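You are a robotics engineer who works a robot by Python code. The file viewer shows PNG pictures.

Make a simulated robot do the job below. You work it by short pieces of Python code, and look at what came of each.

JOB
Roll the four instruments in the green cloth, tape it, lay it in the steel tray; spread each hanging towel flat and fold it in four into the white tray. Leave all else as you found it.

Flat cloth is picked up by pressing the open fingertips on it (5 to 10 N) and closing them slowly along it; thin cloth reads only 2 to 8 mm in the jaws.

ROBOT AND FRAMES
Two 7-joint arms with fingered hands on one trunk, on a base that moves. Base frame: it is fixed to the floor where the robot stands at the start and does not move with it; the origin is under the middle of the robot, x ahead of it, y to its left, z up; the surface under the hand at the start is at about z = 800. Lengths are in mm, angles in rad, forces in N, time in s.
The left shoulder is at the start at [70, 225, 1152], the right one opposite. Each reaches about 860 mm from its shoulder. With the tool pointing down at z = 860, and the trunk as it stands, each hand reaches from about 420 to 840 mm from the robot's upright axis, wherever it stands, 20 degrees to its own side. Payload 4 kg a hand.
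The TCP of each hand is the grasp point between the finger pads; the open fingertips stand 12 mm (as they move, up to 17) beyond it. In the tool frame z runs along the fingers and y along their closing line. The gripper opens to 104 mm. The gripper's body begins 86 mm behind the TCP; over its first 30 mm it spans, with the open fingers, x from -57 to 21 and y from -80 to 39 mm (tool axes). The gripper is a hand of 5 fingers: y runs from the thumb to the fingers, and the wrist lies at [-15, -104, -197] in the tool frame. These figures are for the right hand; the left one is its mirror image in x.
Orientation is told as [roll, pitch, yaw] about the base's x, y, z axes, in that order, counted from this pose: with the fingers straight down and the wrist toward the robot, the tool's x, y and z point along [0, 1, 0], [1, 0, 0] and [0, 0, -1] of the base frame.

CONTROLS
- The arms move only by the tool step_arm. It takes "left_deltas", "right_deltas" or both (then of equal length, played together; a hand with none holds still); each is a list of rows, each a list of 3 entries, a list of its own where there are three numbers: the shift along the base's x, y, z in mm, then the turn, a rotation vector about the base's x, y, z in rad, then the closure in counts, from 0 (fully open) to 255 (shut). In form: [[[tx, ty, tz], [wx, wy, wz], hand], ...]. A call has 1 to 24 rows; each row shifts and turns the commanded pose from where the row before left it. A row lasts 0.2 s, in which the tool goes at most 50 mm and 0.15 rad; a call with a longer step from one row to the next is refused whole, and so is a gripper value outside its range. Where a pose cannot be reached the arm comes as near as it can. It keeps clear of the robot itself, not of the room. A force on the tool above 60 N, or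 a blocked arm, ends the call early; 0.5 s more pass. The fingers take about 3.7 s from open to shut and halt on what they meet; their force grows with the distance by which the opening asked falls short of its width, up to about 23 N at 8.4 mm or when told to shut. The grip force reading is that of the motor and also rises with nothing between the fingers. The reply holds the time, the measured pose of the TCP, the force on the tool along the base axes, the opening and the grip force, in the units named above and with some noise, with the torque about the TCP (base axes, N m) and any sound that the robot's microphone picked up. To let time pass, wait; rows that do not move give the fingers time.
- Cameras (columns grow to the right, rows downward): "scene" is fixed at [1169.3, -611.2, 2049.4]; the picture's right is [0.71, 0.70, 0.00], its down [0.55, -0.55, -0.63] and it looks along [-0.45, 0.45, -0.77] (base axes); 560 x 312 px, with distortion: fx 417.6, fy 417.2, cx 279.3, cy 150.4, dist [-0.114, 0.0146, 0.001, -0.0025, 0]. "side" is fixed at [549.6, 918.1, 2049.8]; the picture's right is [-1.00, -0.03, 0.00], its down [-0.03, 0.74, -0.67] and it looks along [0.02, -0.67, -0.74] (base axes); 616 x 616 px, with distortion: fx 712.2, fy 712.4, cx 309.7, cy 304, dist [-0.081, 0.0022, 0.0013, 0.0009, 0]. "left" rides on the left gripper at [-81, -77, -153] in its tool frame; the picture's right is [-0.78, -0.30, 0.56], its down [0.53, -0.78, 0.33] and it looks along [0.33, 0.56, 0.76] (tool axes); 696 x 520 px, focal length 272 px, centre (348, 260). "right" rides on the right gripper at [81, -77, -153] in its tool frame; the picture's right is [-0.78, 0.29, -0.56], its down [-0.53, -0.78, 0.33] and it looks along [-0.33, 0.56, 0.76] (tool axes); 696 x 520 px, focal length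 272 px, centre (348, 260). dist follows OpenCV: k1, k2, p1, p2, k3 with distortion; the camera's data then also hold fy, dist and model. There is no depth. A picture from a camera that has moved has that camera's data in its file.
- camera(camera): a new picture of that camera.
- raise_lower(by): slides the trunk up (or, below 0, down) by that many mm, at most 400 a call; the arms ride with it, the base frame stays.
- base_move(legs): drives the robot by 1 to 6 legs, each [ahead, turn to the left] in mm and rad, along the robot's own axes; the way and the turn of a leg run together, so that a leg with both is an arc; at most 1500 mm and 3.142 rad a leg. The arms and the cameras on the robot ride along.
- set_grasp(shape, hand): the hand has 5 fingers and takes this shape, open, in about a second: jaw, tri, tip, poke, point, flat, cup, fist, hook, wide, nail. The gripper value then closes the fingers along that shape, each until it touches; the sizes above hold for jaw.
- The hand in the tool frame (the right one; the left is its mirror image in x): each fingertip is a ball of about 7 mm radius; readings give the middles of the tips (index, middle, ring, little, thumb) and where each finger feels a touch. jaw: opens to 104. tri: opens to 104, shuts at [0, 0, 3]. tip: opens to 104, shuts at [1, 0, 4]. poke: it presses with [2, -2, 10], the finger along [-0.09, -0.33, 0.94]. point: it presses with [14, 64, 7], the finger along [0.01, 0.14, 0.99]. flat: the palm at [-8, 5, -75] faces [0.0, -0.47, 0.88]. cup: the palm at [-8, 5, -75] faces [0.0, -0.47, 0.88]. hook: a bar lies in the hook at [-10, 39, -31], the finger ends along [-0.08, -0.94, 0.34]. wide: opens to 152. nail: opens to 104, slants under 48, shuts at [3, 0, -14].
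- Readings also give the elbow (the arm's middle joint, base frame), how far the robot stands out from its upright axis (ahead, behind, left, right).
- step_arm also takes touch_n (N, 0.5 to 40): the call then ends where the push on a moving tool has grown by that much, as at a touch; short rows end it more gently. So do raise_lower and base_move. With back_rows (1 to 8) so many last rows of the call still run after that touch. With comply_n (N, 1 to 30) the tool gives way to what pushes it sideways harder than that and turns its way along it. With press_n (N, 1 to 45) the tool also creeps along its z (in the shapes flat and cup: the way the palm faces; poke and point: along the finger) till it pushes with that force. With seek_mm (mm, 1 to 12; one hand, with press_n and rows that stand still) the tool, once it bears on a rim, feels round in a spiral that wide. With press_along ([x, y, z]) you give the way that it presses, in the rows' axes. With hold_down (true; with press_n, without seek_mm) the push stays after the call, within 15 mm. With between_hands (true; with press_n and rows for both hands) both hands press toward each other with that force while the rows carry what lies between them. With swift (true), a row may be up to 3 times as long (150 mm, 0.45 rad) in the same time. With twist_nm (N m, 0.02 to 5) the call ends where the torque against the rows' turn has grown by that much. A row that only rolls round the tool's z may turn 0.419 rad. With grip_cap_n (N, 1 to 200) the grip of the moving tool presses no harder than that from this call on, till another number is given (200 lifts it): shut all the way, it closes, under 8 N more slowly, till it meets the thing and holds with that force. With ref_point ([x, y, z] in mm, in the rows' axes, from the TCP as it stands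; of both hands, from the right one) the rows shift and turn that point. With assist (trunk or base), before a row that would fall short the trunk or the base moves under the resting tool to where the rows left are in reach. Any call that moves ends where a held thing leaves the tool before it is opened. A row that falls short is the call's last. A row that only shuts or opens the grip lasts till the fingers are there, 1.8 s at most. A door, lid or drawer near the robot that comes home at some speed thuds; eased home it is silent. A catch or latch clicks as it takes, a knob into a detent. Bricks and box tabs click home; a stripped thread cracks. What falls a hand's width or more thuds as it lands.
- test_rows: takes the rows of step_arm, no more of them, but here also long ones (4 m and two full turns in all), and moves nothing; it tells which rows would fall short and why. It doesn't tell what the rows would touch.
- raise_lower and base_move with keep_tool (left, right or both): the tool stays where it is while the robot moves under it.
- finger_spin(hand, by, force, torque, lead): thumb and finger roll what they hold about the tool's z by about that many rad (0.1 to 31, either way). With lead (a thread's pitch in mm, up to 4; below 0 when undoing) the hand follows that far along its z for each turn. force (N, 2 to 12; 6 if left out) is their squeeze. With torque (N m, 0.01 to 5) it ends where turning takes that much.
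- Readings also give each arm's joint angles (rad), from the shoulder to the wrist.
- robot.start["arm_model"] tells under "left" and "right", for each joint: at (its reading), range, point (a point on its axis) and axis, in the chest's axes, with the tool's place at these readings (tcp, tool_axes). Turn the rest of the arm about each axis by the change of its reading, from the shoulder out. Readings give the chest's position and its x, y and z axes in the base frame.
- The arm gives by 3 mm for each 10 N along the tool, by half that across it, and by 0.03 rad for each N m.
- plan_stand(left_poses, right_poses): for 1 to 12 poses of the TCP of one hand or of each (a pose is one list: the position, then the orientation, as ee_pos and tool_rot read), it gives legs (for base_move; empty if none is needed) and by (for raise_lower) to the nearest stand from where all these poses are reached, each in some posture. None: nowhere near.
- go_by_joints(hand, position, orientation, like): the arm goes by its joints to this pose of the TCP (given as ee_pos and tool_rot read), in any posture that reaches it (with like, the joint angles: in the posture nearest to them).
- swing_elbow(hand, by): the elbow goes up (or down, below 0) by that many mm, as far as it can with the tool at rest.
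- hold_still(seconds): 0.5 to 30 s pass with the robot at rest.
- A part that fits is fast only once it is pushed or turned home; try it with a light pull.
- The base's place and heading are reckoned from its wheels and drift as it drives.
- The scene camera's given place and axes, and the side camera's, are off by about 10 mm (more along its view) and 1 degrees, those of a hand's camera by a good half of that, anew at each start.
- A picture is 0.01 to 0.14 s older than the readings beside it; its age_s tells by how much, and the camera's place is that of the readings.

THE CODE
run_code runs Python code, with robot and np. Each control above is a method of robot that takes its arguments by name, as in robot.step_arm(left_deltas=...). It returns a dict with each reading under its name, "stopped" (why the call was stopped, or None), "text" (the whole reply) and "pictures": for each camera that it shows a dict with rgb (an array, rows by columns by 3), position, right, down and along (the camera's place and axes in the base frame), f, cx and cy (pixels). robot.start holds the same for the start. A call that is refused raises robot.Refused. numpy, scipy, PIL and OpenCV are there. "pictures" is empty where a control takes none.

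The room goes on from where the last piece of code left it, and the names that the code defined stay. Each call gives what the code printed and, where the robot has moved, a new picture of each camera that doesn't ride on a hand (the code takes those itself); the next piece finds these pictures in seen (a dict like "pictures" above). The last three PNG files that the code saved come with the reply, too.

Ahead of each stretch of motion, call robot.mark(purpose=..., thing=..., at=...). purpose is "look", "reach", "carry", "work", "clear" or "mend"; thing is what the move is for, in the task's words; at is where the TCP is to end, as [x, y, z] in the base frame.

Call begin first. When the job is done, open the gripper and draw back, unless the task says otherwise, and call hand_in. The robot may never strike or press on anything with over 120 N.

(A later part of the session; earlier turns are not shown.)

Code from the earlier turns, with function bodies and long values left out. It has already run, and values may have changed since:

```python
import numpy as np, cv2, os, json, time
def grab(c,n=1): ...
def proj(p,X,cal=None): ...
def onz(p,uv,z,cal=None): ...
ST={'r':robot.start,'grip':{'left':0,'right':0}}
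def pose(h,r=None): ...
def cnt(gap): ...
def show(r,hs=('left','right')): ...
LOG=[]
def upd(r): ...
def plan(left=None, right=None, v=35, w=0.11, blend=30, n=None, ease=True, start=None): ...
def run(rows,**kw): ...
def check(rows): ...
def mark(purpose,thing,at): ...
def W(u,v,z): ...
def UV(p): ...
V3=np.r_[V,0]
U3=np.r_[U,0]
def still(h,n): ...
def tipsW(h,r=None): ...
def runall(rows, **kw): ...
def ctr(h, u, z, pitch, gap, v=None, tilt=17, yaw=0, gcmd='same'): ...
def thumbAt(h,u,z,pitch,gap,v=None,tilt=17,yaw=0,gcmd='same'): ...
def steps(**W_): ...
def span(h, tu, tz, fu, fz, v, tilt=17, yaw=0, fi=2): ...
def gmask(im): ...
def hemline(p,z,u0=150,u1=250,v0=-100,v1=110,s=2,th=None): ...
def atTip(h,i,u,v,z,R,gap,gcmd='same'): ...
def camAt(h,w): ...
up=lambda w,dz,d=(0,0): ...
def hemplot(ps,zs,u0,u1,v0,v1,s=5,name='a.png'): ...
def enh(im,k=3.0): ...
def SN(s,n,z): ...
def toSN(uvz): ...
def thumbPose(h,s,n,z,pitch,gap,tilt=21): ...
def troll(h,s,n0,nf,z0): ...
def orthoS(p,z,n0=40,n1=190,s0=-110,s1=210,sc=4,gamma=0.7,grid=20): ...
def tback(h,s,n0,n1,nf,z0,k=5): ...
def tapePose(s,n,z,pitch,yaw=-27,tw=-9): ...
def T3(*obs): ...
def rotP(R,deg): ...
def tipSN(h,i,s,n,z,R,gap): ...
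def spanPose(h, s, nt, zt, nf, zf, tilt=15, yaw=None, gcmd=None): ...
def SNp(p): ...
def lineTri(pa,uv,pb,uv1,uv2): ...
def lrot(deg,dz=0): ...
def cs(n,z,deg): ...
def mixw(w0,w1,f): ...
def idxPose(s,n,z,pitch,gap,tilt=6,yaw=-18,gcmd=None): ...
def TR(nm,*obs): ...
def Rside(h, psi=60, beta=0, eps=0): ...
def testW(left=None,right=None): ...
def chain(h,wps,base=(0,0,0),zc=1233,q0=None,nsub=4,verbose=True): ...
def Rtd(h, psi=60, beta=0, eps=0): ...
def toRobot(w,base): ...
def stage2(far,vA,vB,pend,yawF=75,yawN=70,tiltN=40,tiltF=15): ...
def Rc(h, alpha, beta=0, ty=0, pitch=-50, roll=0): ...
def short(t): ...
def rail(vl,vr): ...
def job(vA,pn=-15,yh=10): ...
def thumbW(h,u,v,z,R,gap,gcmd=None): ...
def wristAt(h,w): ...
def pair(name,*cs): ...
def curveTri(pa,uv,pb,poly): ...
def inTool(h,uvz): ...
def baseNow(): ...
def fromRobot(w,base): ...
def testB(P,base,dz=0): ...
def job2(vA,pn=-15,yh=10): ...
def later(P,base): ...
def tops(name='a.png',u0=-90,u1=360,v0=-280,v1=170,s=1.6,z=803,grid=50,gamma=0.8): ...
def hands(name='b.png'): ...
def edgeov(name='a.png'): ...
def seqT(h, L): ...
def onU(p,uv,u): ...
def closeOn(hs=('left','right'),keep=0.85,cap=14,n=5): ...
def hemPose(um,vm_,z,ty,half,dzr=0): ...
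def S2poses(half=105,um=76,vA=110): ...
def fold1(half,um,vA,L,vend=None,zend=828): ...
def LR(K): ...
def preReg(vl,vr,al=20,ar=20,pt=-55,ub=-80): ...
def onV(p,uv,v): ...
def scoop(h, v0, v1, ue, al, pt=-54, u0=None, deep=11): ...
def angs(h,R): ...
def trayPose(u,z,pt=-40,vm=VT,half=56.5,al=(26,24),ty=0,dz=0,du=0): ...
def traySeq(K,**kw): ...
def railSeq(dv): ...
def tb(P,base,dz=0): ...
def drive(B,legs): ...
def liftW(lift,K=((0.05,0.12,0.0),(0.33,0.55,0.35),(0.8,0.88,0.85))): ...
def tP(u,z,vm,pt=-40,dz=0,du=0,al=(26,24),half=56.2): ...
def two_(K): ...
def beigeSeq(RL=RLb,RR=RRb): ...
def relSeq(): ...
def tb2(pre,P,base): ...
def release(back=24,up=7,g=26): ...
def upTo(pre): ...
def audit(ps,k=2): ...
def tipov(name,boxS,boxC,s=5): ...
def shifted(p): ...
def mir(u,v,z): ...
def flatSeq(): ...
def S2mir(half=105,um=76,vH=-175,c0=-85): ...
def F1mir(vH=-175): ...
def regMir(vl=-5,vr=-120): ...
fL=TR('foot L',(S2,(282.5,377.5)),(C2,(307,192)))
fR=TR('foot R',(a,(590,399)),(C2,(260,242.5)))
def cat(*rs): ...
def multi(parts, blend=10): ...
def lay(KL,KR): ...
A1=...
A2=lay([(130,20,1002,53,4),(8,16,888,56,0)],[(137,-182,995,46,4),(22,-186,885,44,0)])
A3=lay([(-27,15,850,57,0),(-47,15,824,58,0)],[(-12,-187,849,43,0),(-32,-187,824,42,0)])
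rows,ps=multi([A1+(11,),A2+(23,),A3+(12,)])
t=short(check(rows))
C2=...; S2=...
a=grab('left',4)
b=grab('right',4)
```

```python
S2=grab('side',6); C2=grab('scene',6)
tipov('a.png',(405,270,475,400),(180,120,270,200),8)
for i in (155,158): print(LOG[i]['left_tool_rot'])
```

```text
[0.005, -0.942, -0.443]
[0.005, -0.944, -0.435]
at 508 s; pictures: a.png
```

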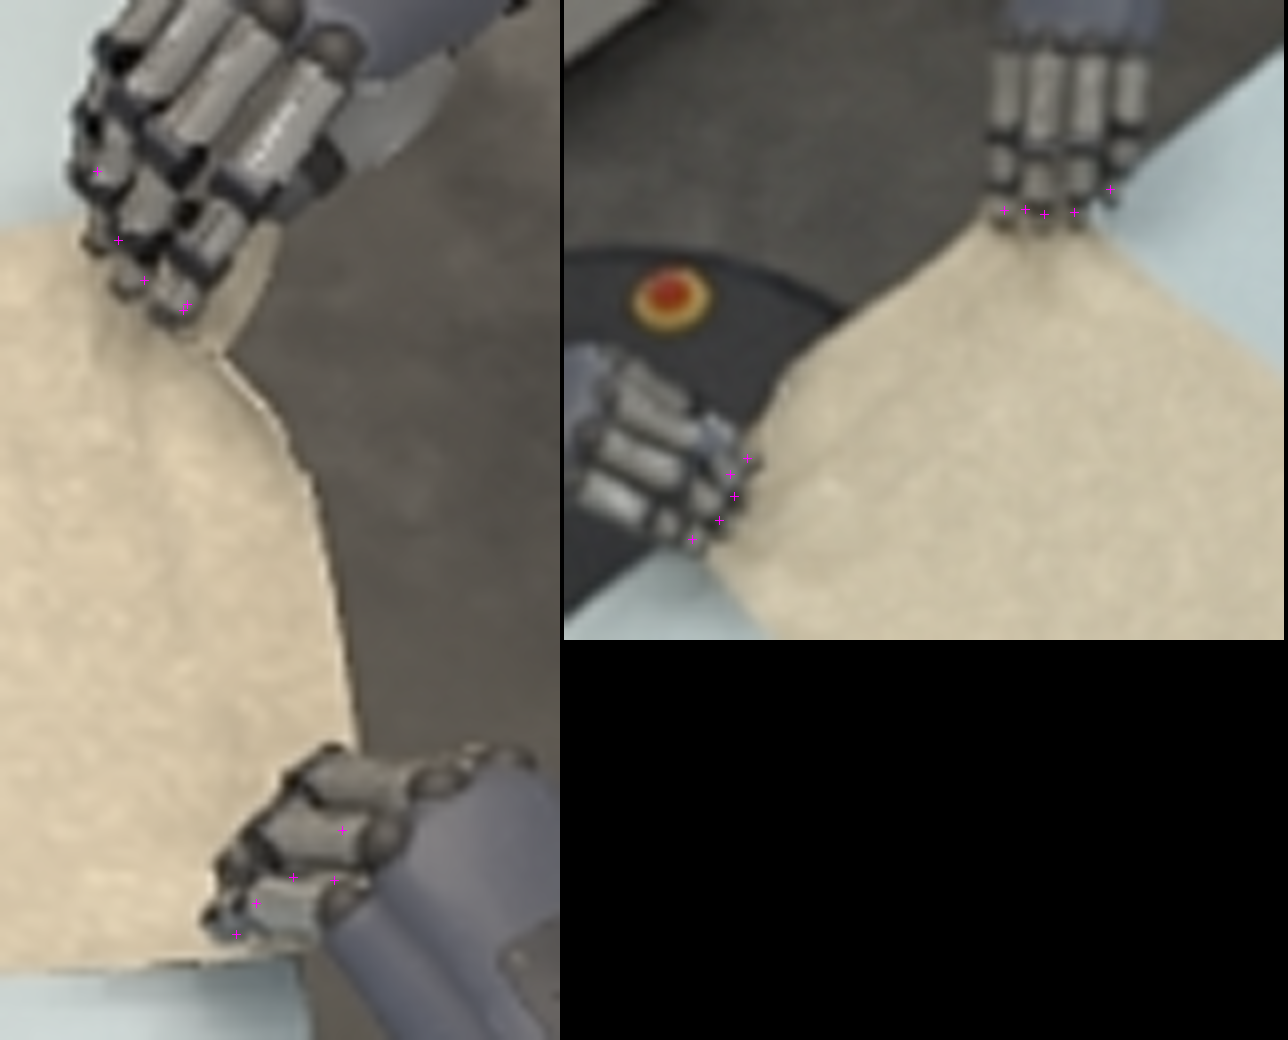

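```python
old=tipsW('right',LOG[155]); print(proj(S2,np.array([W(*t) for t in old])).round(1), 'seen (441.5,356),(436,351),(433,345), thumb (452,364)')
print(proj(S2,np.array([W(*t) for t in tipsW('right')])).round(1),'seen (426.5,307),(421,304.5),(417,299.5)')
print(proj(S2,W(-40,-100,800)),proj(S2,W(-40,-300,800)),proj(S2,W(-40,100,800)))
pair('a.png',(b,20,60,200,240,5,10,0.8),(a,120,330,330,520,4.5,10,0.8))
```

```text
[[441.3 357. ]
 [437.6 351. ]
 [435.3 344. ]
 [435.4 335.5]
 [453.  364.7]] seen (441.5,356),(436,351),(433,345), thumb (452,364)
[[427.5 308.4]
 [422.5 304.6]
 [419.3 299.5]
 [416.7 291. ]
 [428.  307.6]] seen (426.5,307),(421,304.5),(417,299.5)
[[434.9 341.7]] [[424.6 277.9]] [[446.8 417. ]]
at 508 s; pictures: a.png
```

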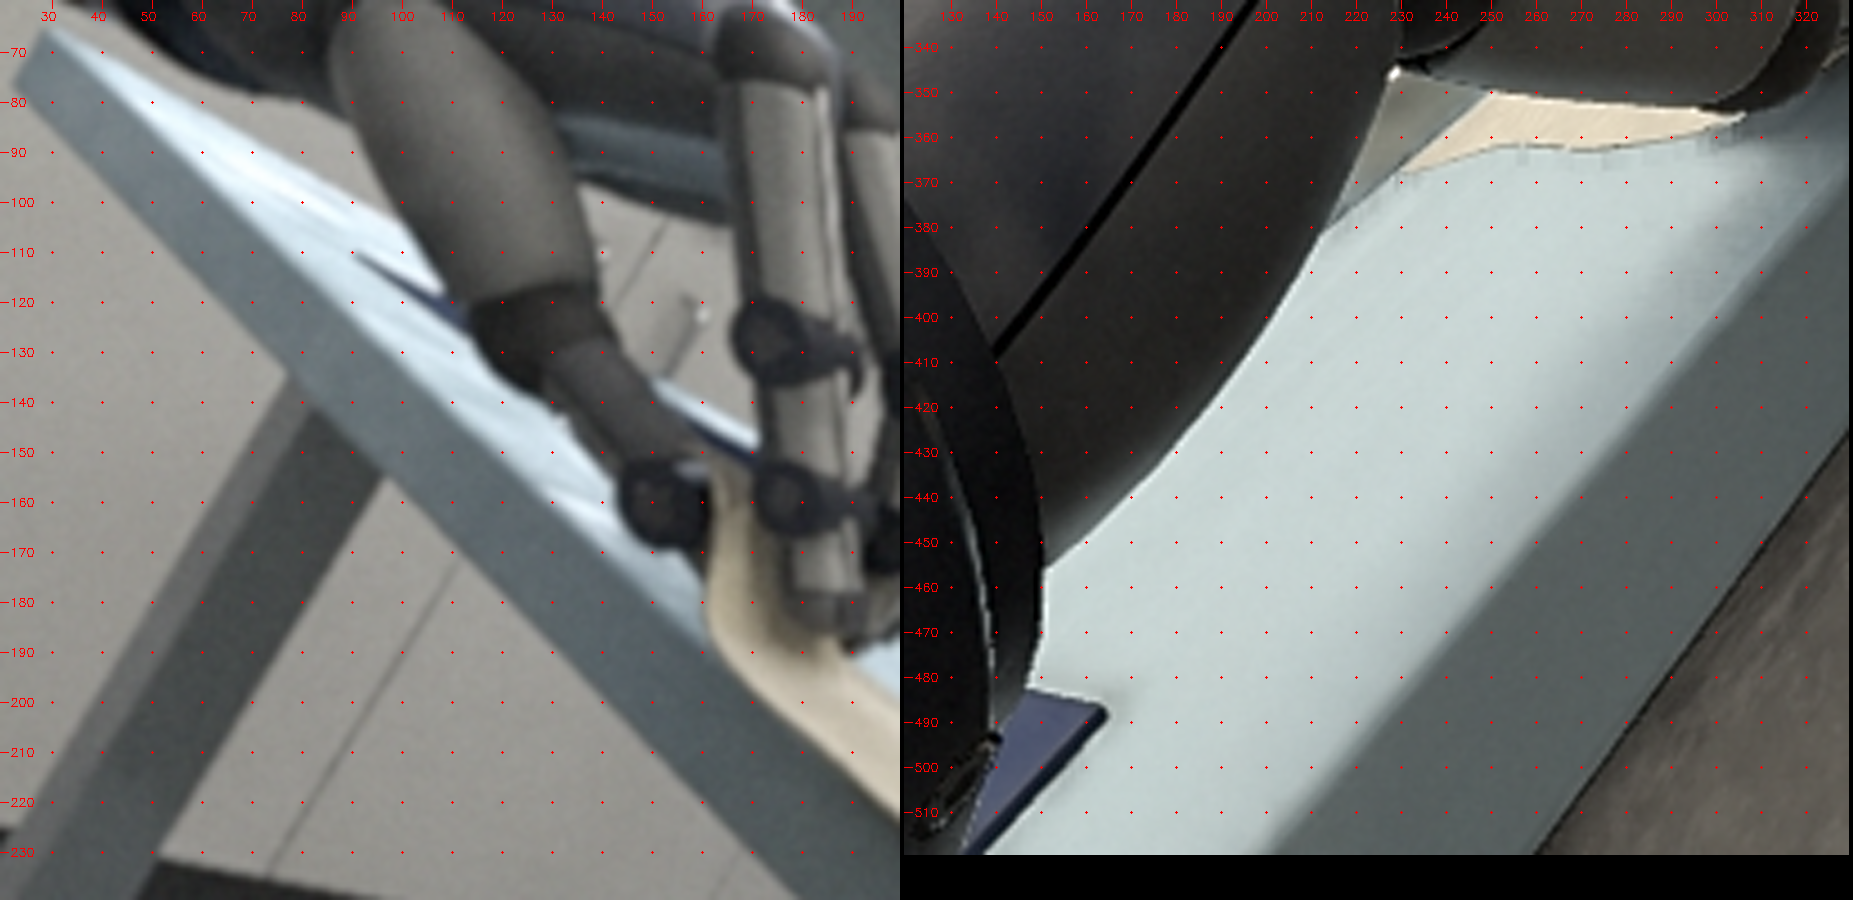

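```python
def sink(h,v1,ue,al0,al1,pt0=-50,pt1=-54,zend=767):
    u0,v0,z0=tipsW(h)[4]; G=[3,8,13.5,19,24.5,30,35.5,41,46.5,52]
    fu=[0.15,0.45,0.8,1,1,1,1,1,1,1]; fv=[0.1,0.28,0.5,0.7,0.85,0.95,1,1,1,1]
    Z=[z0-1,z0-2.5,814,809,801,792,783,775,769,zend]; fa=[0.03,0.12,0.25,0.4,0.55,0.7,0.83,0.93,0.98,1]
    return seqT(h,[(u0+(ue-u0)*a_,v0+(v1-v0)*b_,z,al0+(al1-al0)*f,pt0+(pt1-pt0)*f,g,52) for a_,b_,z,f,g in zip(fu,fv,Z,fa,G)])
Lw=sink('left',10,-54,58,58); Rw=sink('right',-209,-52.5,42,20)
t=short(testW(Lw,Rw)); print(t)
if t=='OK':
    mark('clear','beige towel',Rw[-1][0])
    r=runall(steps(left=Lw,right=Rw)); show(r)
    r=upd(robot.hold_still(seconds=1.0)); print(tipsW('left').round(0),tipsW('right').round(0))
    a=grab('left',3); b=grab('right',3); S2=grab('side',3); C2=grab('scene',3); tops('a.png')
    pair('b.png',(a,230,130,520,400,3.2,20,0.8),(b,110,120,420,390,3.2,20,0.8))
```

```text
OK
t 510.4 stopped: None
  left [308.5 -16.8 796.8] rpy [  0.  -53.7 -55.2] F [-0.2  3.8  2.4] gap 51.6 gf 0.0
  right [ 327.6 -214.1  796.7] rpy [ -0.1 -53.7  23.1] F [ 2.3 -3.1  2. ] gap 51.2 gf 0.1
   left joints allow a turn about the tool's z of [4.887, -0.873]
   right joints allow a turn about the tool's z of [0.0, -4.712]
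[[-38. -29. 821.]
 [-23. -18. 821.]
 [-11.  -7. 823.]
 [ -2.   8. 832.]
 [-54.  10. 767.]] [[ -17. -190.  821.]
 [ -11. -205.  821.]
 [  -9. -223.  823.]
 [ -11. -240.  833.]
 [ -53. -209.  767.]]
at 511 s; pictures: scene, side, a.png, b.png
```

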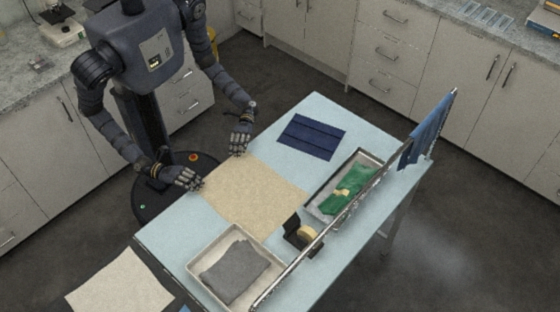

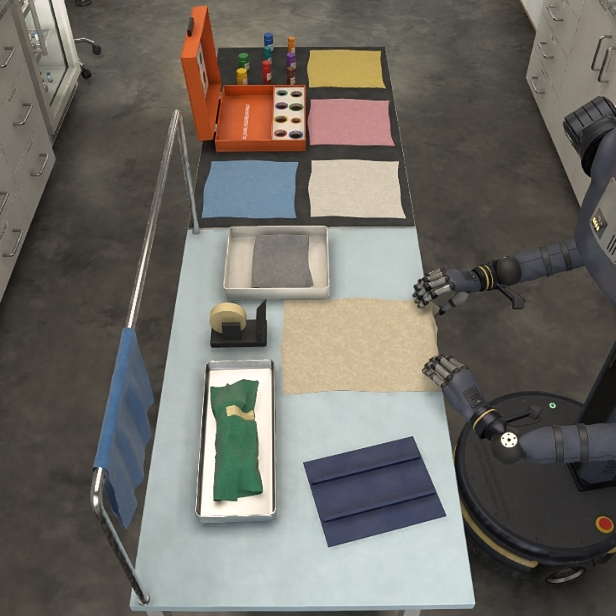

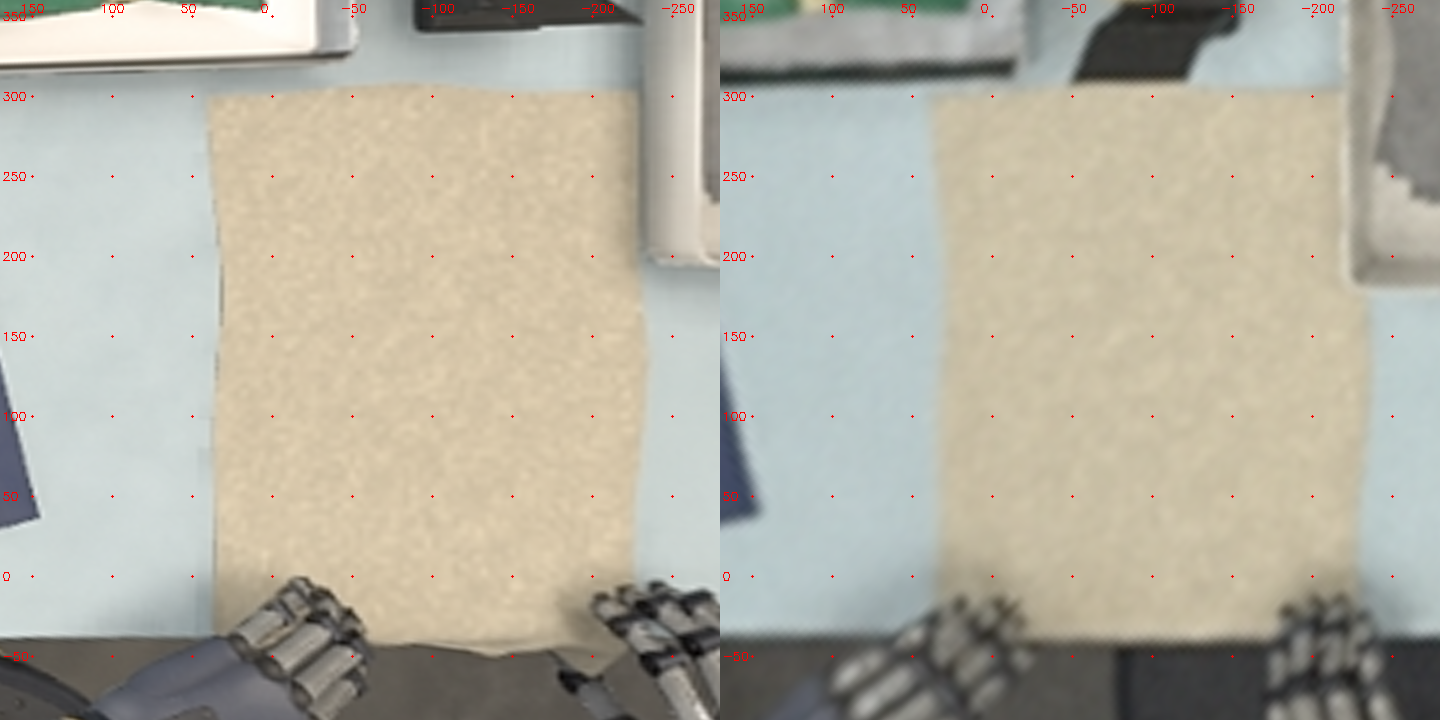

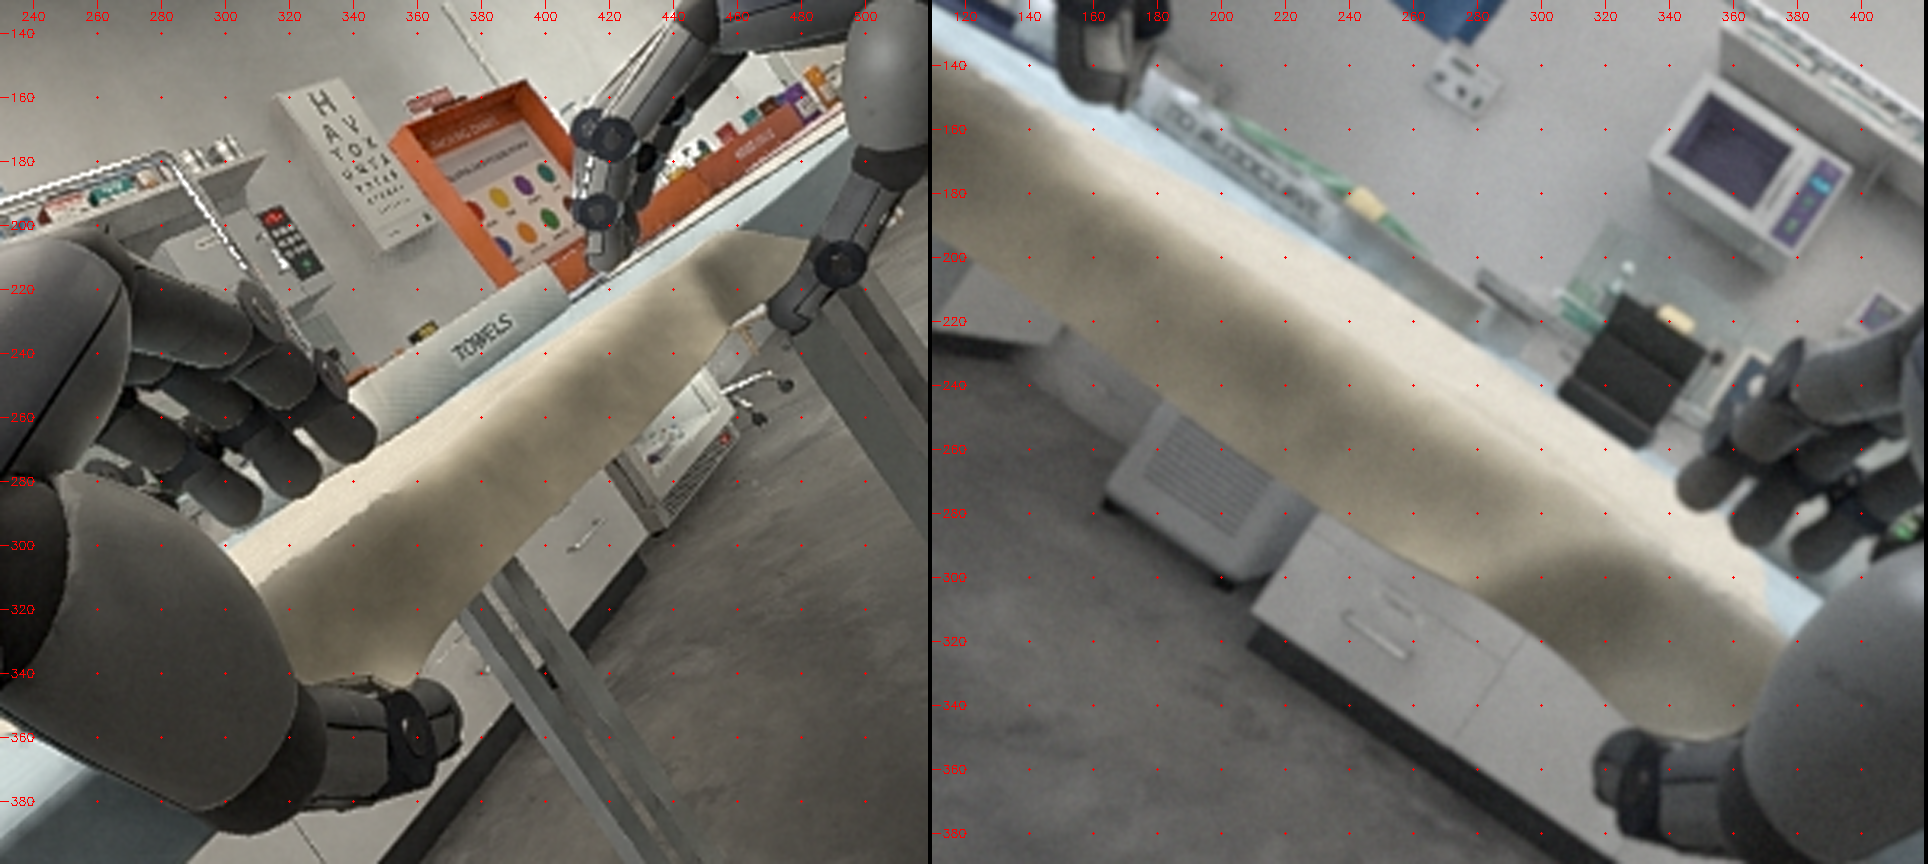

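```python
Lw=seqT('left',[(-54.5,10,764,58,-54,55,63),(-55,10,760,58,-54,60,63),(-55,10,757,58,-54,63,63)])
Rw=seqT('right',[(-53.5,-209,764,20,-54,55,63),(-54,-209,760,20,-54,60,63),(-54,-209,757,20,-54,63,63)])
rows=steps(left=Lw,right=Rw)
for h in rows: rows[h]+=[[[0,0,0],[0,0,0],cnt(63)]]*4
r=runall(rows); show(r); print(tipsW('left').round(0),tipsW('right').round(0))
a=grab('left',3); b=grab('right',3); S2=grab('side',3); C2=grab('scene',3); tops('a.png',u0=-100,u1=60,s=2.2)
pair('b.png',(a,230,130,520,400,3.2,20,0.8),(b,30,90,420,390,2.6,20,0.8))
```

```text
t 512.8 stopped: None
  left [309.6 -19.4 791.4] rpy [  0.1 -54.2 -54.8] F [-1.4  2.5  1.6] gap 61.8 gf 0.0
  right [ 330.4 -213.2  790.4] rpy [  0.2 -54.2  22.9] F [ 1.8 -2.5  2.3] gap 61.6 gf 0.1
   left_mean force [-1.41, 2.53, 1.57]
   right_mean force [1.9, -2.43, 2.33]
   left joints allow a turn about the tool's z of [4.887, -0.873]
   right joints allow a turn about the tool's z of [0.175, -3.316]
[[-36. -32. 820.]
 [-21. -23. 820.]
 [ -8. -11. 823.]
 [ -0.   4. 832.]
 [-55.  10. 758.]] [[ -12. -188.  819.]
 [  -6. -204.  820.]
 [  -3. -221.  822.]
 [  -6. -238.  831.]
 [ -53. -209.  756.]]
at 513 s; pictures: scene, side, a.png, b.png
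```

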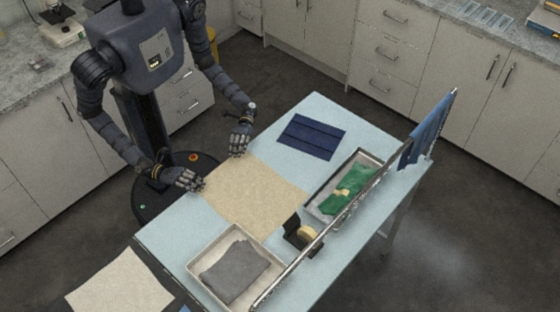

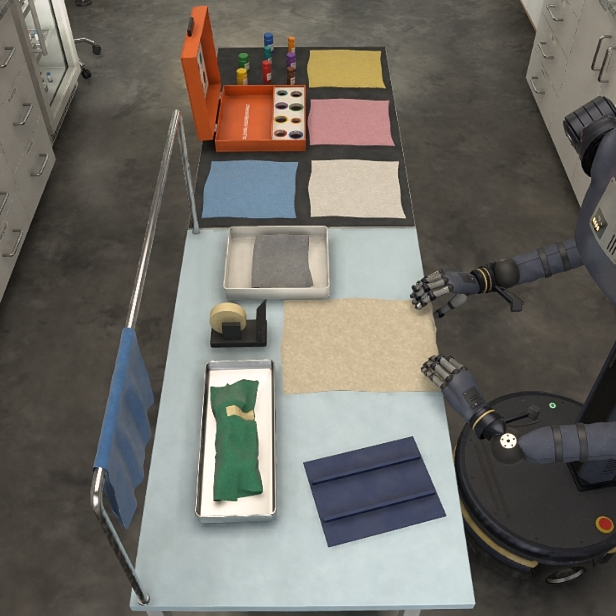

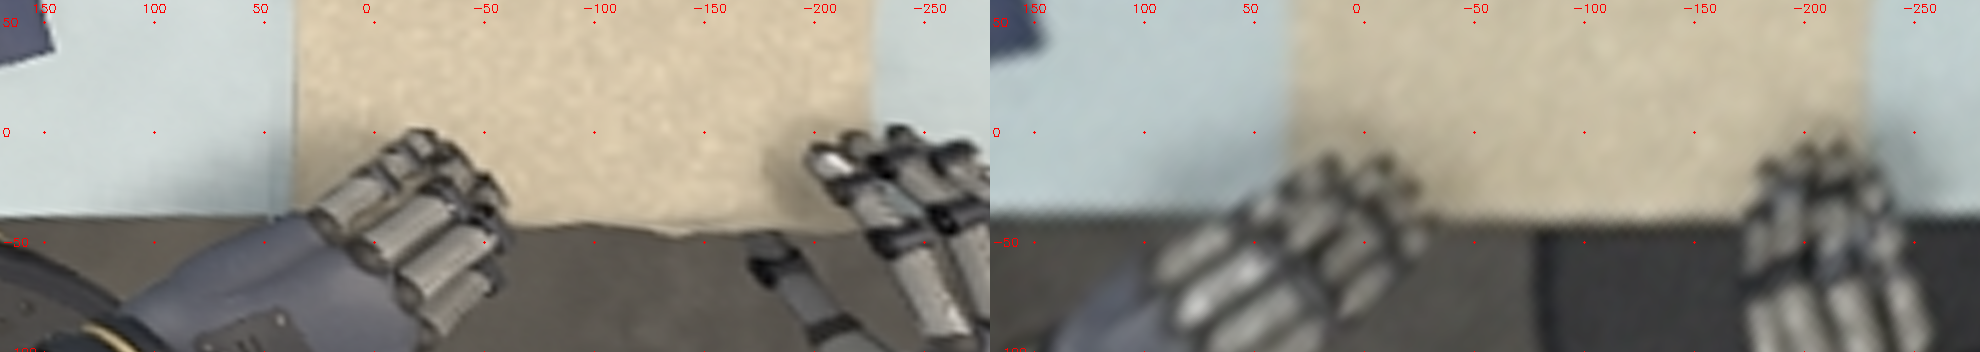

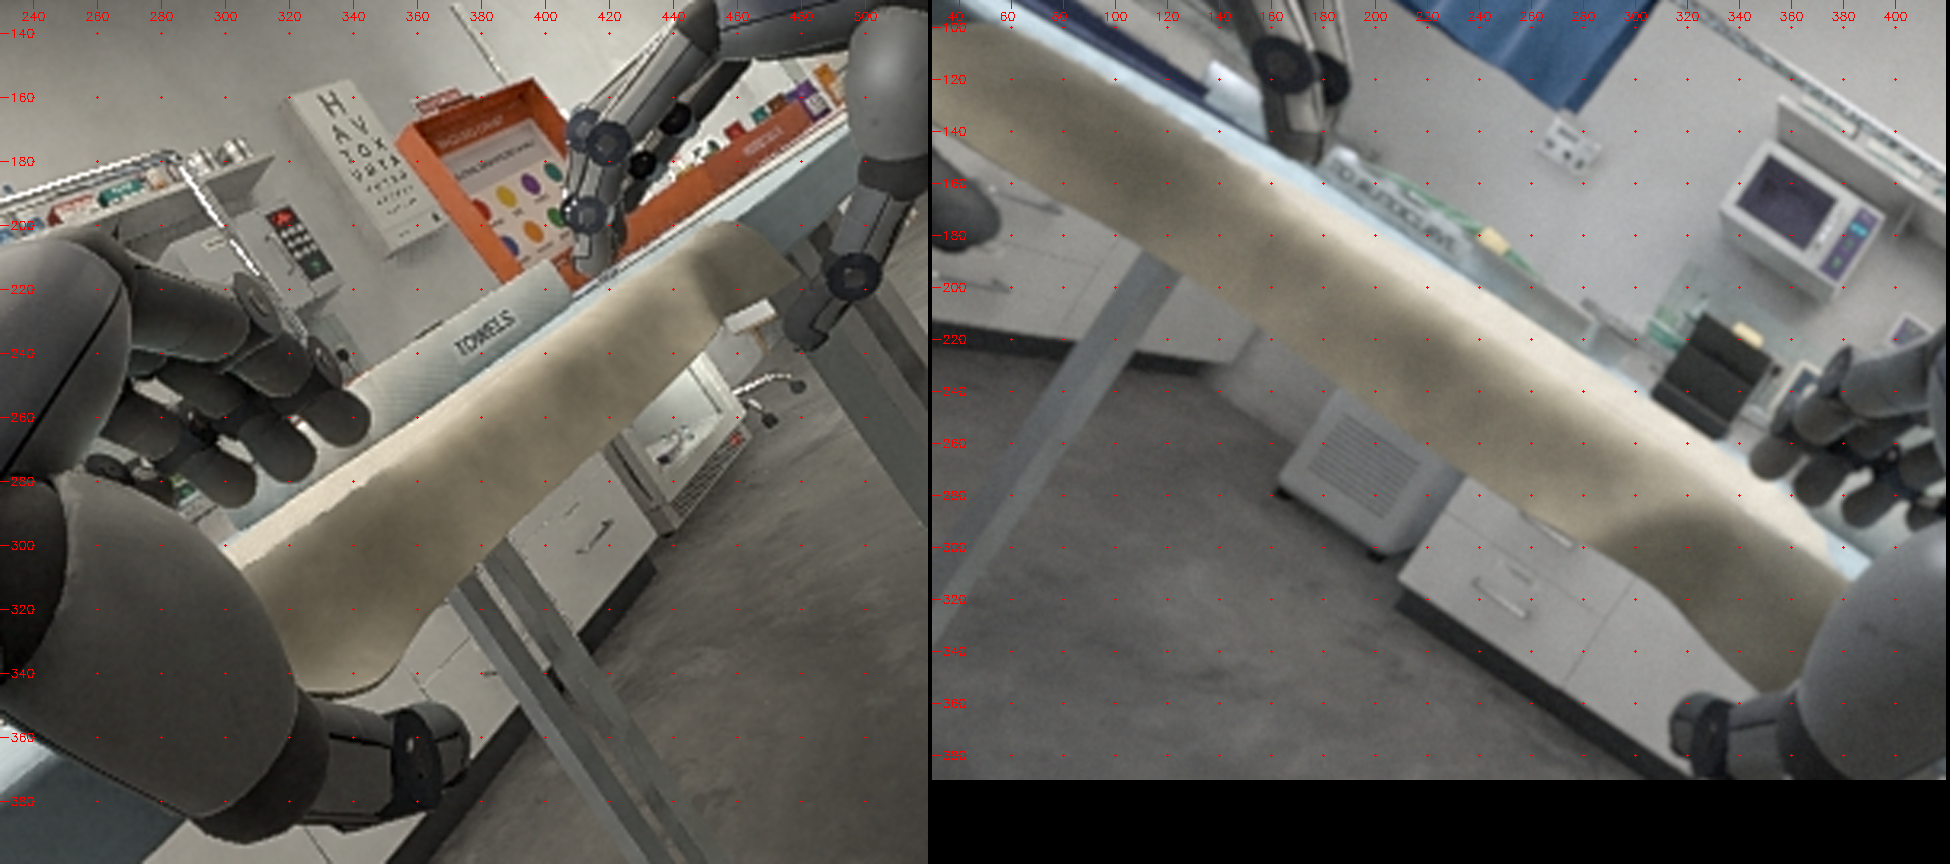

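```python
print('R corner',[onV(a,(478,213),v) for v in (-222,-229,-236)])
hemA=[(478,213),(465,222),(452,233),(420,268),(385,299),(365,322),(352,341),(338,346),(322,345)]
hemB=[(30,135),(70,160),(115,185),(170,228),(235,272),(285,302),(312,318),(330,340),(348,356)]
for uv in [(312,318),(330,340),(345,354),(235,272)]: print('from right cam',curveTri(b,uv,a,hemA),[onU(b,uv,u) for u in (-45,-52)])
for uv in [(365,322),(352,341),(338,346),(322,345)]: print('from left cam',curveTri(a,uv,b,[(0,118)]+hemB),[onU(a,uv,u) for u in (-45,-52,-59)])
pair('b.png',(b,0,40,200,240,4,10,0.8),(S2,415,285,455,400,7,10,0.8))
```

```text
R corner [array([ -56.3, -222. ,  773.8]), array([ -53. , -229. ,  772.9]), array([ -49.7, -236. ,  772. ])]
from right cam (array([ 390.2, -187.1,  672.2]), 0.1) [array([ -45. , -184.8,  779.8]), array([ -52. , -184.8,  781.5])]
from right cam (array([ 246.7, -233.7,  693.8]), 0.0) [array([ -45. , -203. ,  774.4]), array([ -52. , -202.2,  776.4])]
from right cam (array([ -49.2, -215.7,  773.6]), 0.0) [array([ -45. , -216.5,  772.4]), array([ -52. , -215.2,  774.4])]
from right cam (array([126.6, -69.4, 730.2]), 0.0) [array([ -45. , -125. ,  776.1]), array([ -52. , -127.3,  777.9])]
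from left cam (array([ 303.7, -249.9,  676.7]), 0.0) [array([-45. , -15.5, 771.3]), array([-52. , -10.8, 773.2]), array([-59. ,  -6.1, 775.1])]
from left cam (array([ 549. , -333.4,  595.6]), 2.2) [array([-45. ,   1.9, 768.2]), array([-52. ,   5.8, 770.2]), array([-59. ,   9.8, 772.3])]
from left cam (array([ 469.3, -244.1,  636.2]), 0.0) [array([-45. ,  12.4, 772.4]), array([-52. ,  15.9, 774.2]), array([-59. ,  19.4, 776.1])]
from left cam (array([ -9.7,   5.4, 772.2]), 3.0) [array([-45. ,  21.1, 779.9]), array([-52. ,  24.2, 781.4]), array([-59. ,  27.3, 782.9])]
at 513 s; pictures: b.png
```

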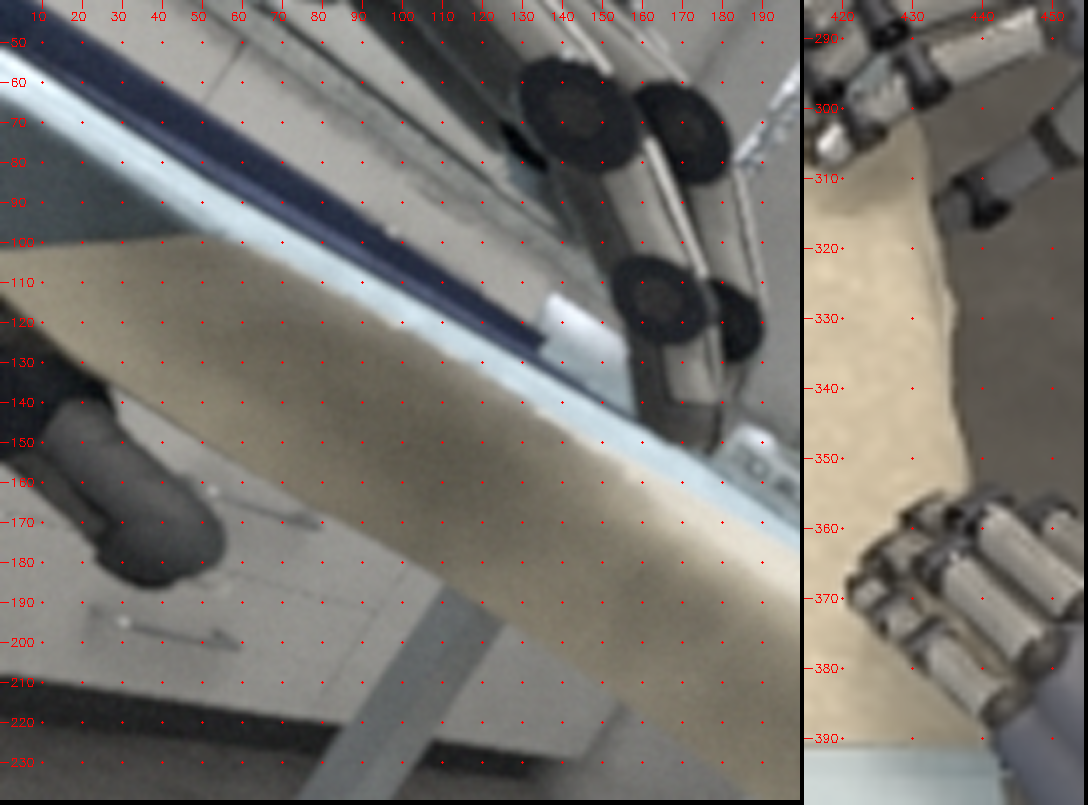

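```python
def scoop2(h,v,ue,al,pt=-54,uf=None,deep=8,z0=758,g0=62):
    uf=uf if uf is not None else ue+8
    P=[((ue+uf)/2,z0,g0),(uf,z0+2,g0),(uf,766.5,58),((uf+ue)/2,770.5,54),(ue,776,50),(ue,783,46),(ue,790,42),(ue,797,38),(ue,803,34),(ue+1.5,807,30),(ue+deep*0.6,809.5,26),(ue+deep,810,22)]
    return seqT(h,[(u,v,z,al,pt,g,g) for u,z,g in P])
Lw=scoop2('left',10,-52.5,58,deep=7); Rw=scoop2('right',-209,-50.5,20,deep=7)
t=short(testW(Lw,Rw)); print(t)
if t=='OK':
    mark('reach','beige towel',Rw[-1][0])
    r=runall(steps(left=Lw,right=Rw)); show(r); print(tipsW('left').round(0),tipsW('right').round(0))
    a=grab('left',3); b=grab('right',3); S2=grab('side',3); C2=grab('scene',3); tops('a.png',u0=-100,u1=60,s=2.2)
    pair('b.png',(a,230,130,520,400,3.2,20,0.8),(b,30,90,420,390,2.6,20,0.8))
```

```text
OK
t 515.9 stopped: None
  left [312.1  -8.5 826.9] rpy [ -0.5 -54.  -54.7] F [-0.7  0.9  1.6] gap 23.2 gf 0.1
  right [ 328.8 -217.5  827.2] rpy [ -0.1 -53.7  23.2] F [ 2.3 -4.1 -0.7] gap 25.0 gf 0.1
   left joints allow a turn about the tool's z of [4.887, -0.698]
   right joints allow a turn about the tool's z of [0.175, -1.396]
[[-40. -10. 838.]
 [-24.  -3. 841.]
 [-12.  11. 840.]
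 [ -5.  25. 848.]
 [-44.   8. 815.]] [[ -25. -197.  840.]
 [ -18. -212.  841.]
 [ -16. -229.  842.]
 [ -19. -245.  850.]
 [ -44. -210.  812.]]
at 516 s; pictures: scene, side, a.png, b.png
```

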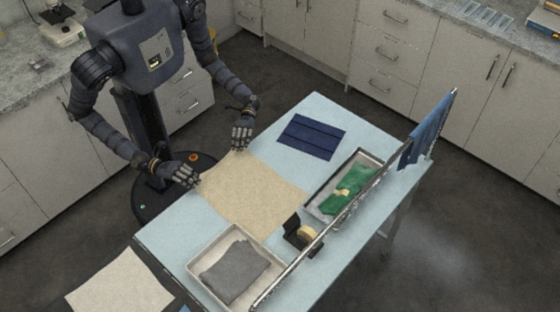

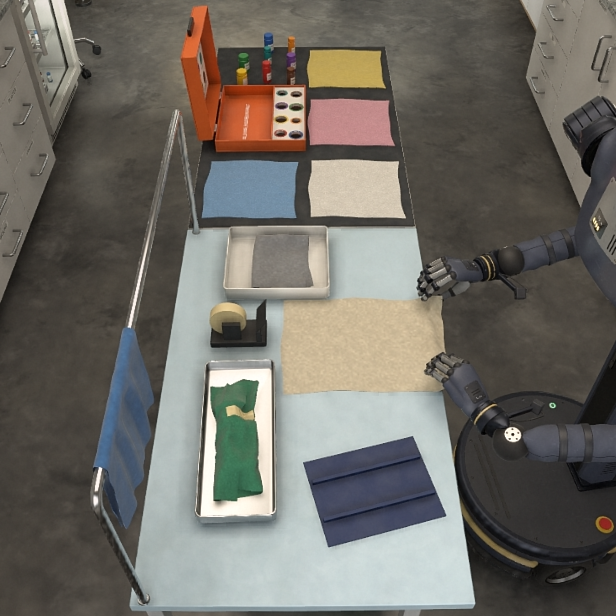

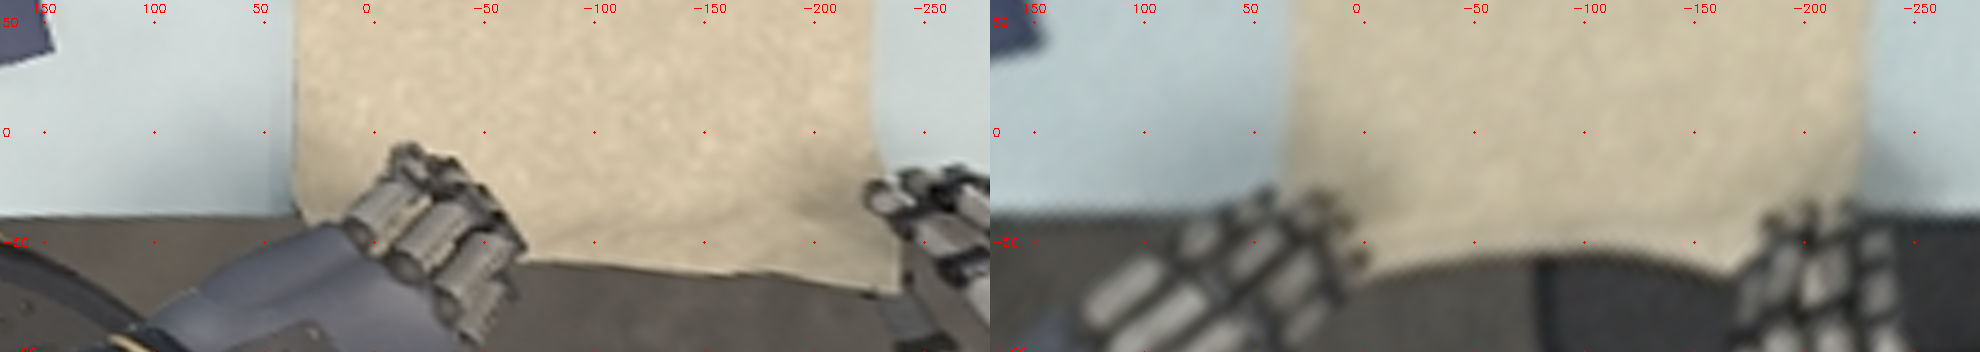

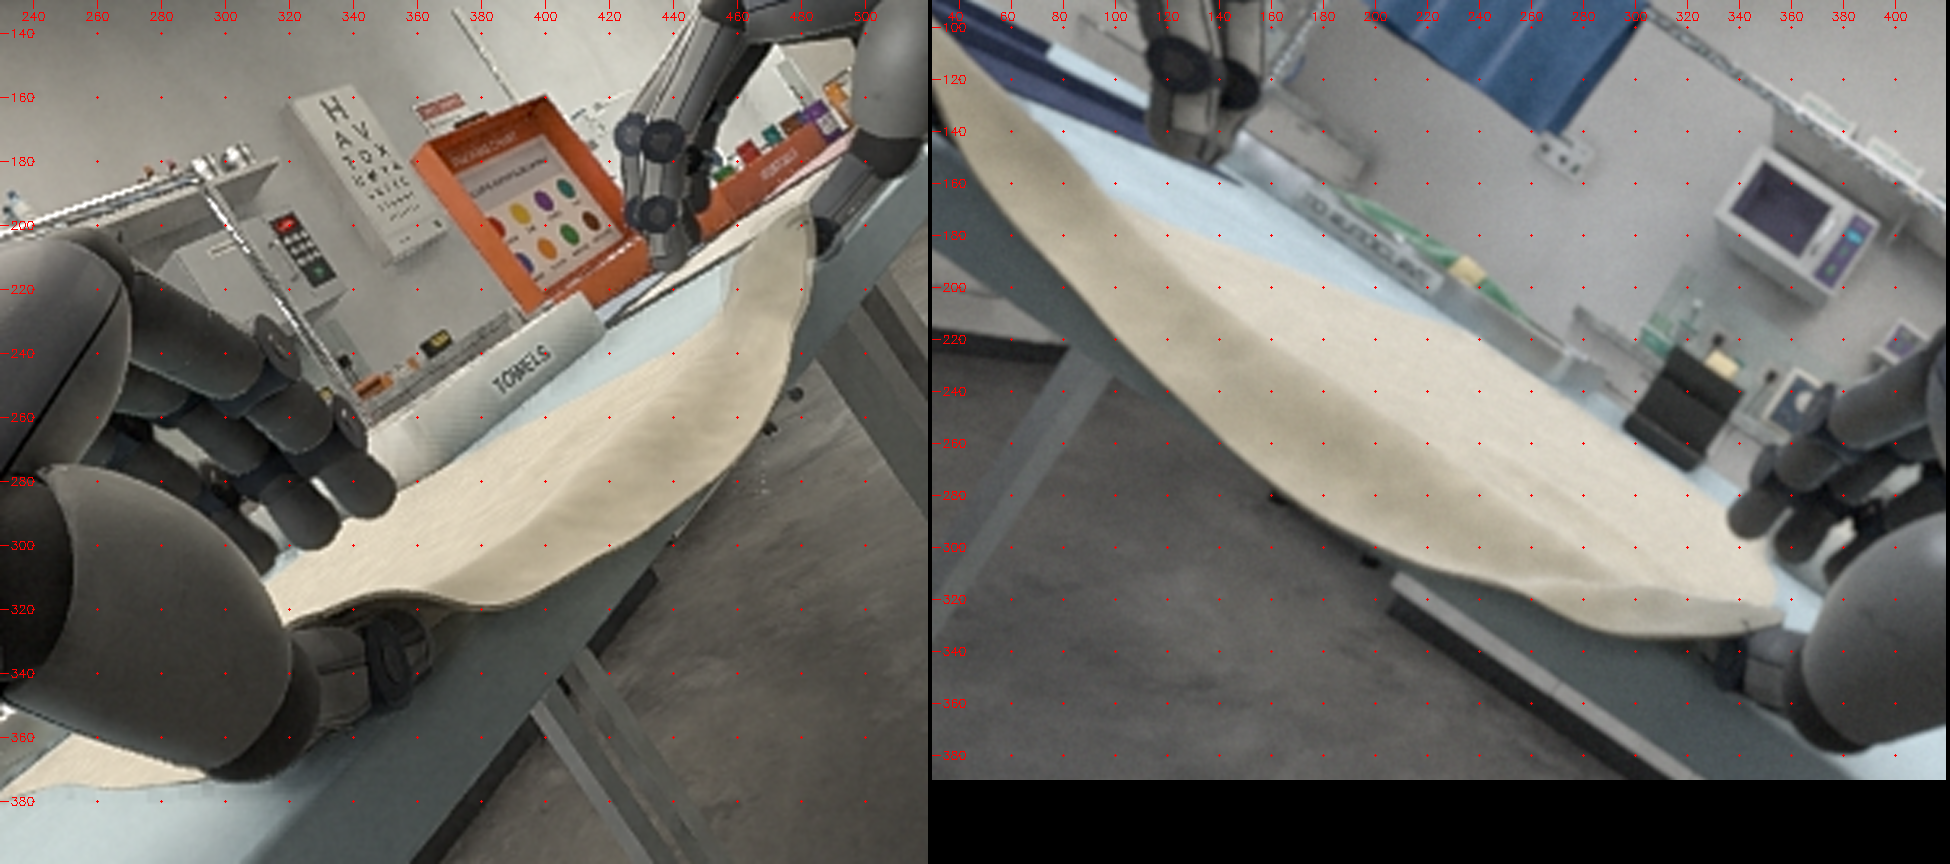

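```python
def closeOn2(sh={'left':(0,0,0),'right':(0,0,0)},keep=0.85,cap=14,n=5):
    W_={}
    for h in sh:
        p,R=pose(h); d=(ST['r'][h+'_finger_gap']/2+2)*keep; s=sh[h][0]*U3+sh[h][1]*V3+np.array([0,0,sh[h][2]])
        W_[h]=[(p-R[:,1]*d*min(1,(i+0.6)/(n-1))+s*min(1,(i+1)/2),R,0) for i in range(n)]
    r=run(steps(**W_),grip_cap_n=cap)
    for k in range(3):
        if all(r[h+'_finger_force']>0.75*cap for h in sh): break
        r=run({h:still(h,2) for h in sh})
    show(r,list(sh)); return r
r=closeOn2({'left':(0,0,0),'right':(0,4,1.5)},keep=0.8); print(UV(pose('left')[0]),UV(pose('right')[0]),np.linalg.norm(pose('left')[0]-pose('right')[0]))
a=grab('left',3); b=grab('right',3); S2=grab('side',3); C2=grab('scene',3); tops('a.png',u0=-100,u1=60,s=2.2)
pair('b.png',(a,230,130,520,400,3.2,20,0.8),(b,10,70,420,390,2.5,20,0.8))
```

```text
t 517.8 stopped: None
  left [308.2  -3.8 818. ] rpy [ -0.5 -54.  -54.7] F [-1.2  2.6  1.5] gap 0.0 gf 13.9
  right [ 322.3 -216.3  820.1] rpy [ -0.1 -53.7  23.1] F [ 2.7 -4.1  1. ] gap 0.0 gf 14.5
   left joints allow a turn about the tool's z of [4.887, -0.873]
   right joints allow a turn about the tool's z of [0.175, -1.396]
[-44.7   8.1 818. ] [ -42.1 -204.9  820.1] 212.97762793307658
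at 524 s; pictures: scene, side, a.png, b.png
```

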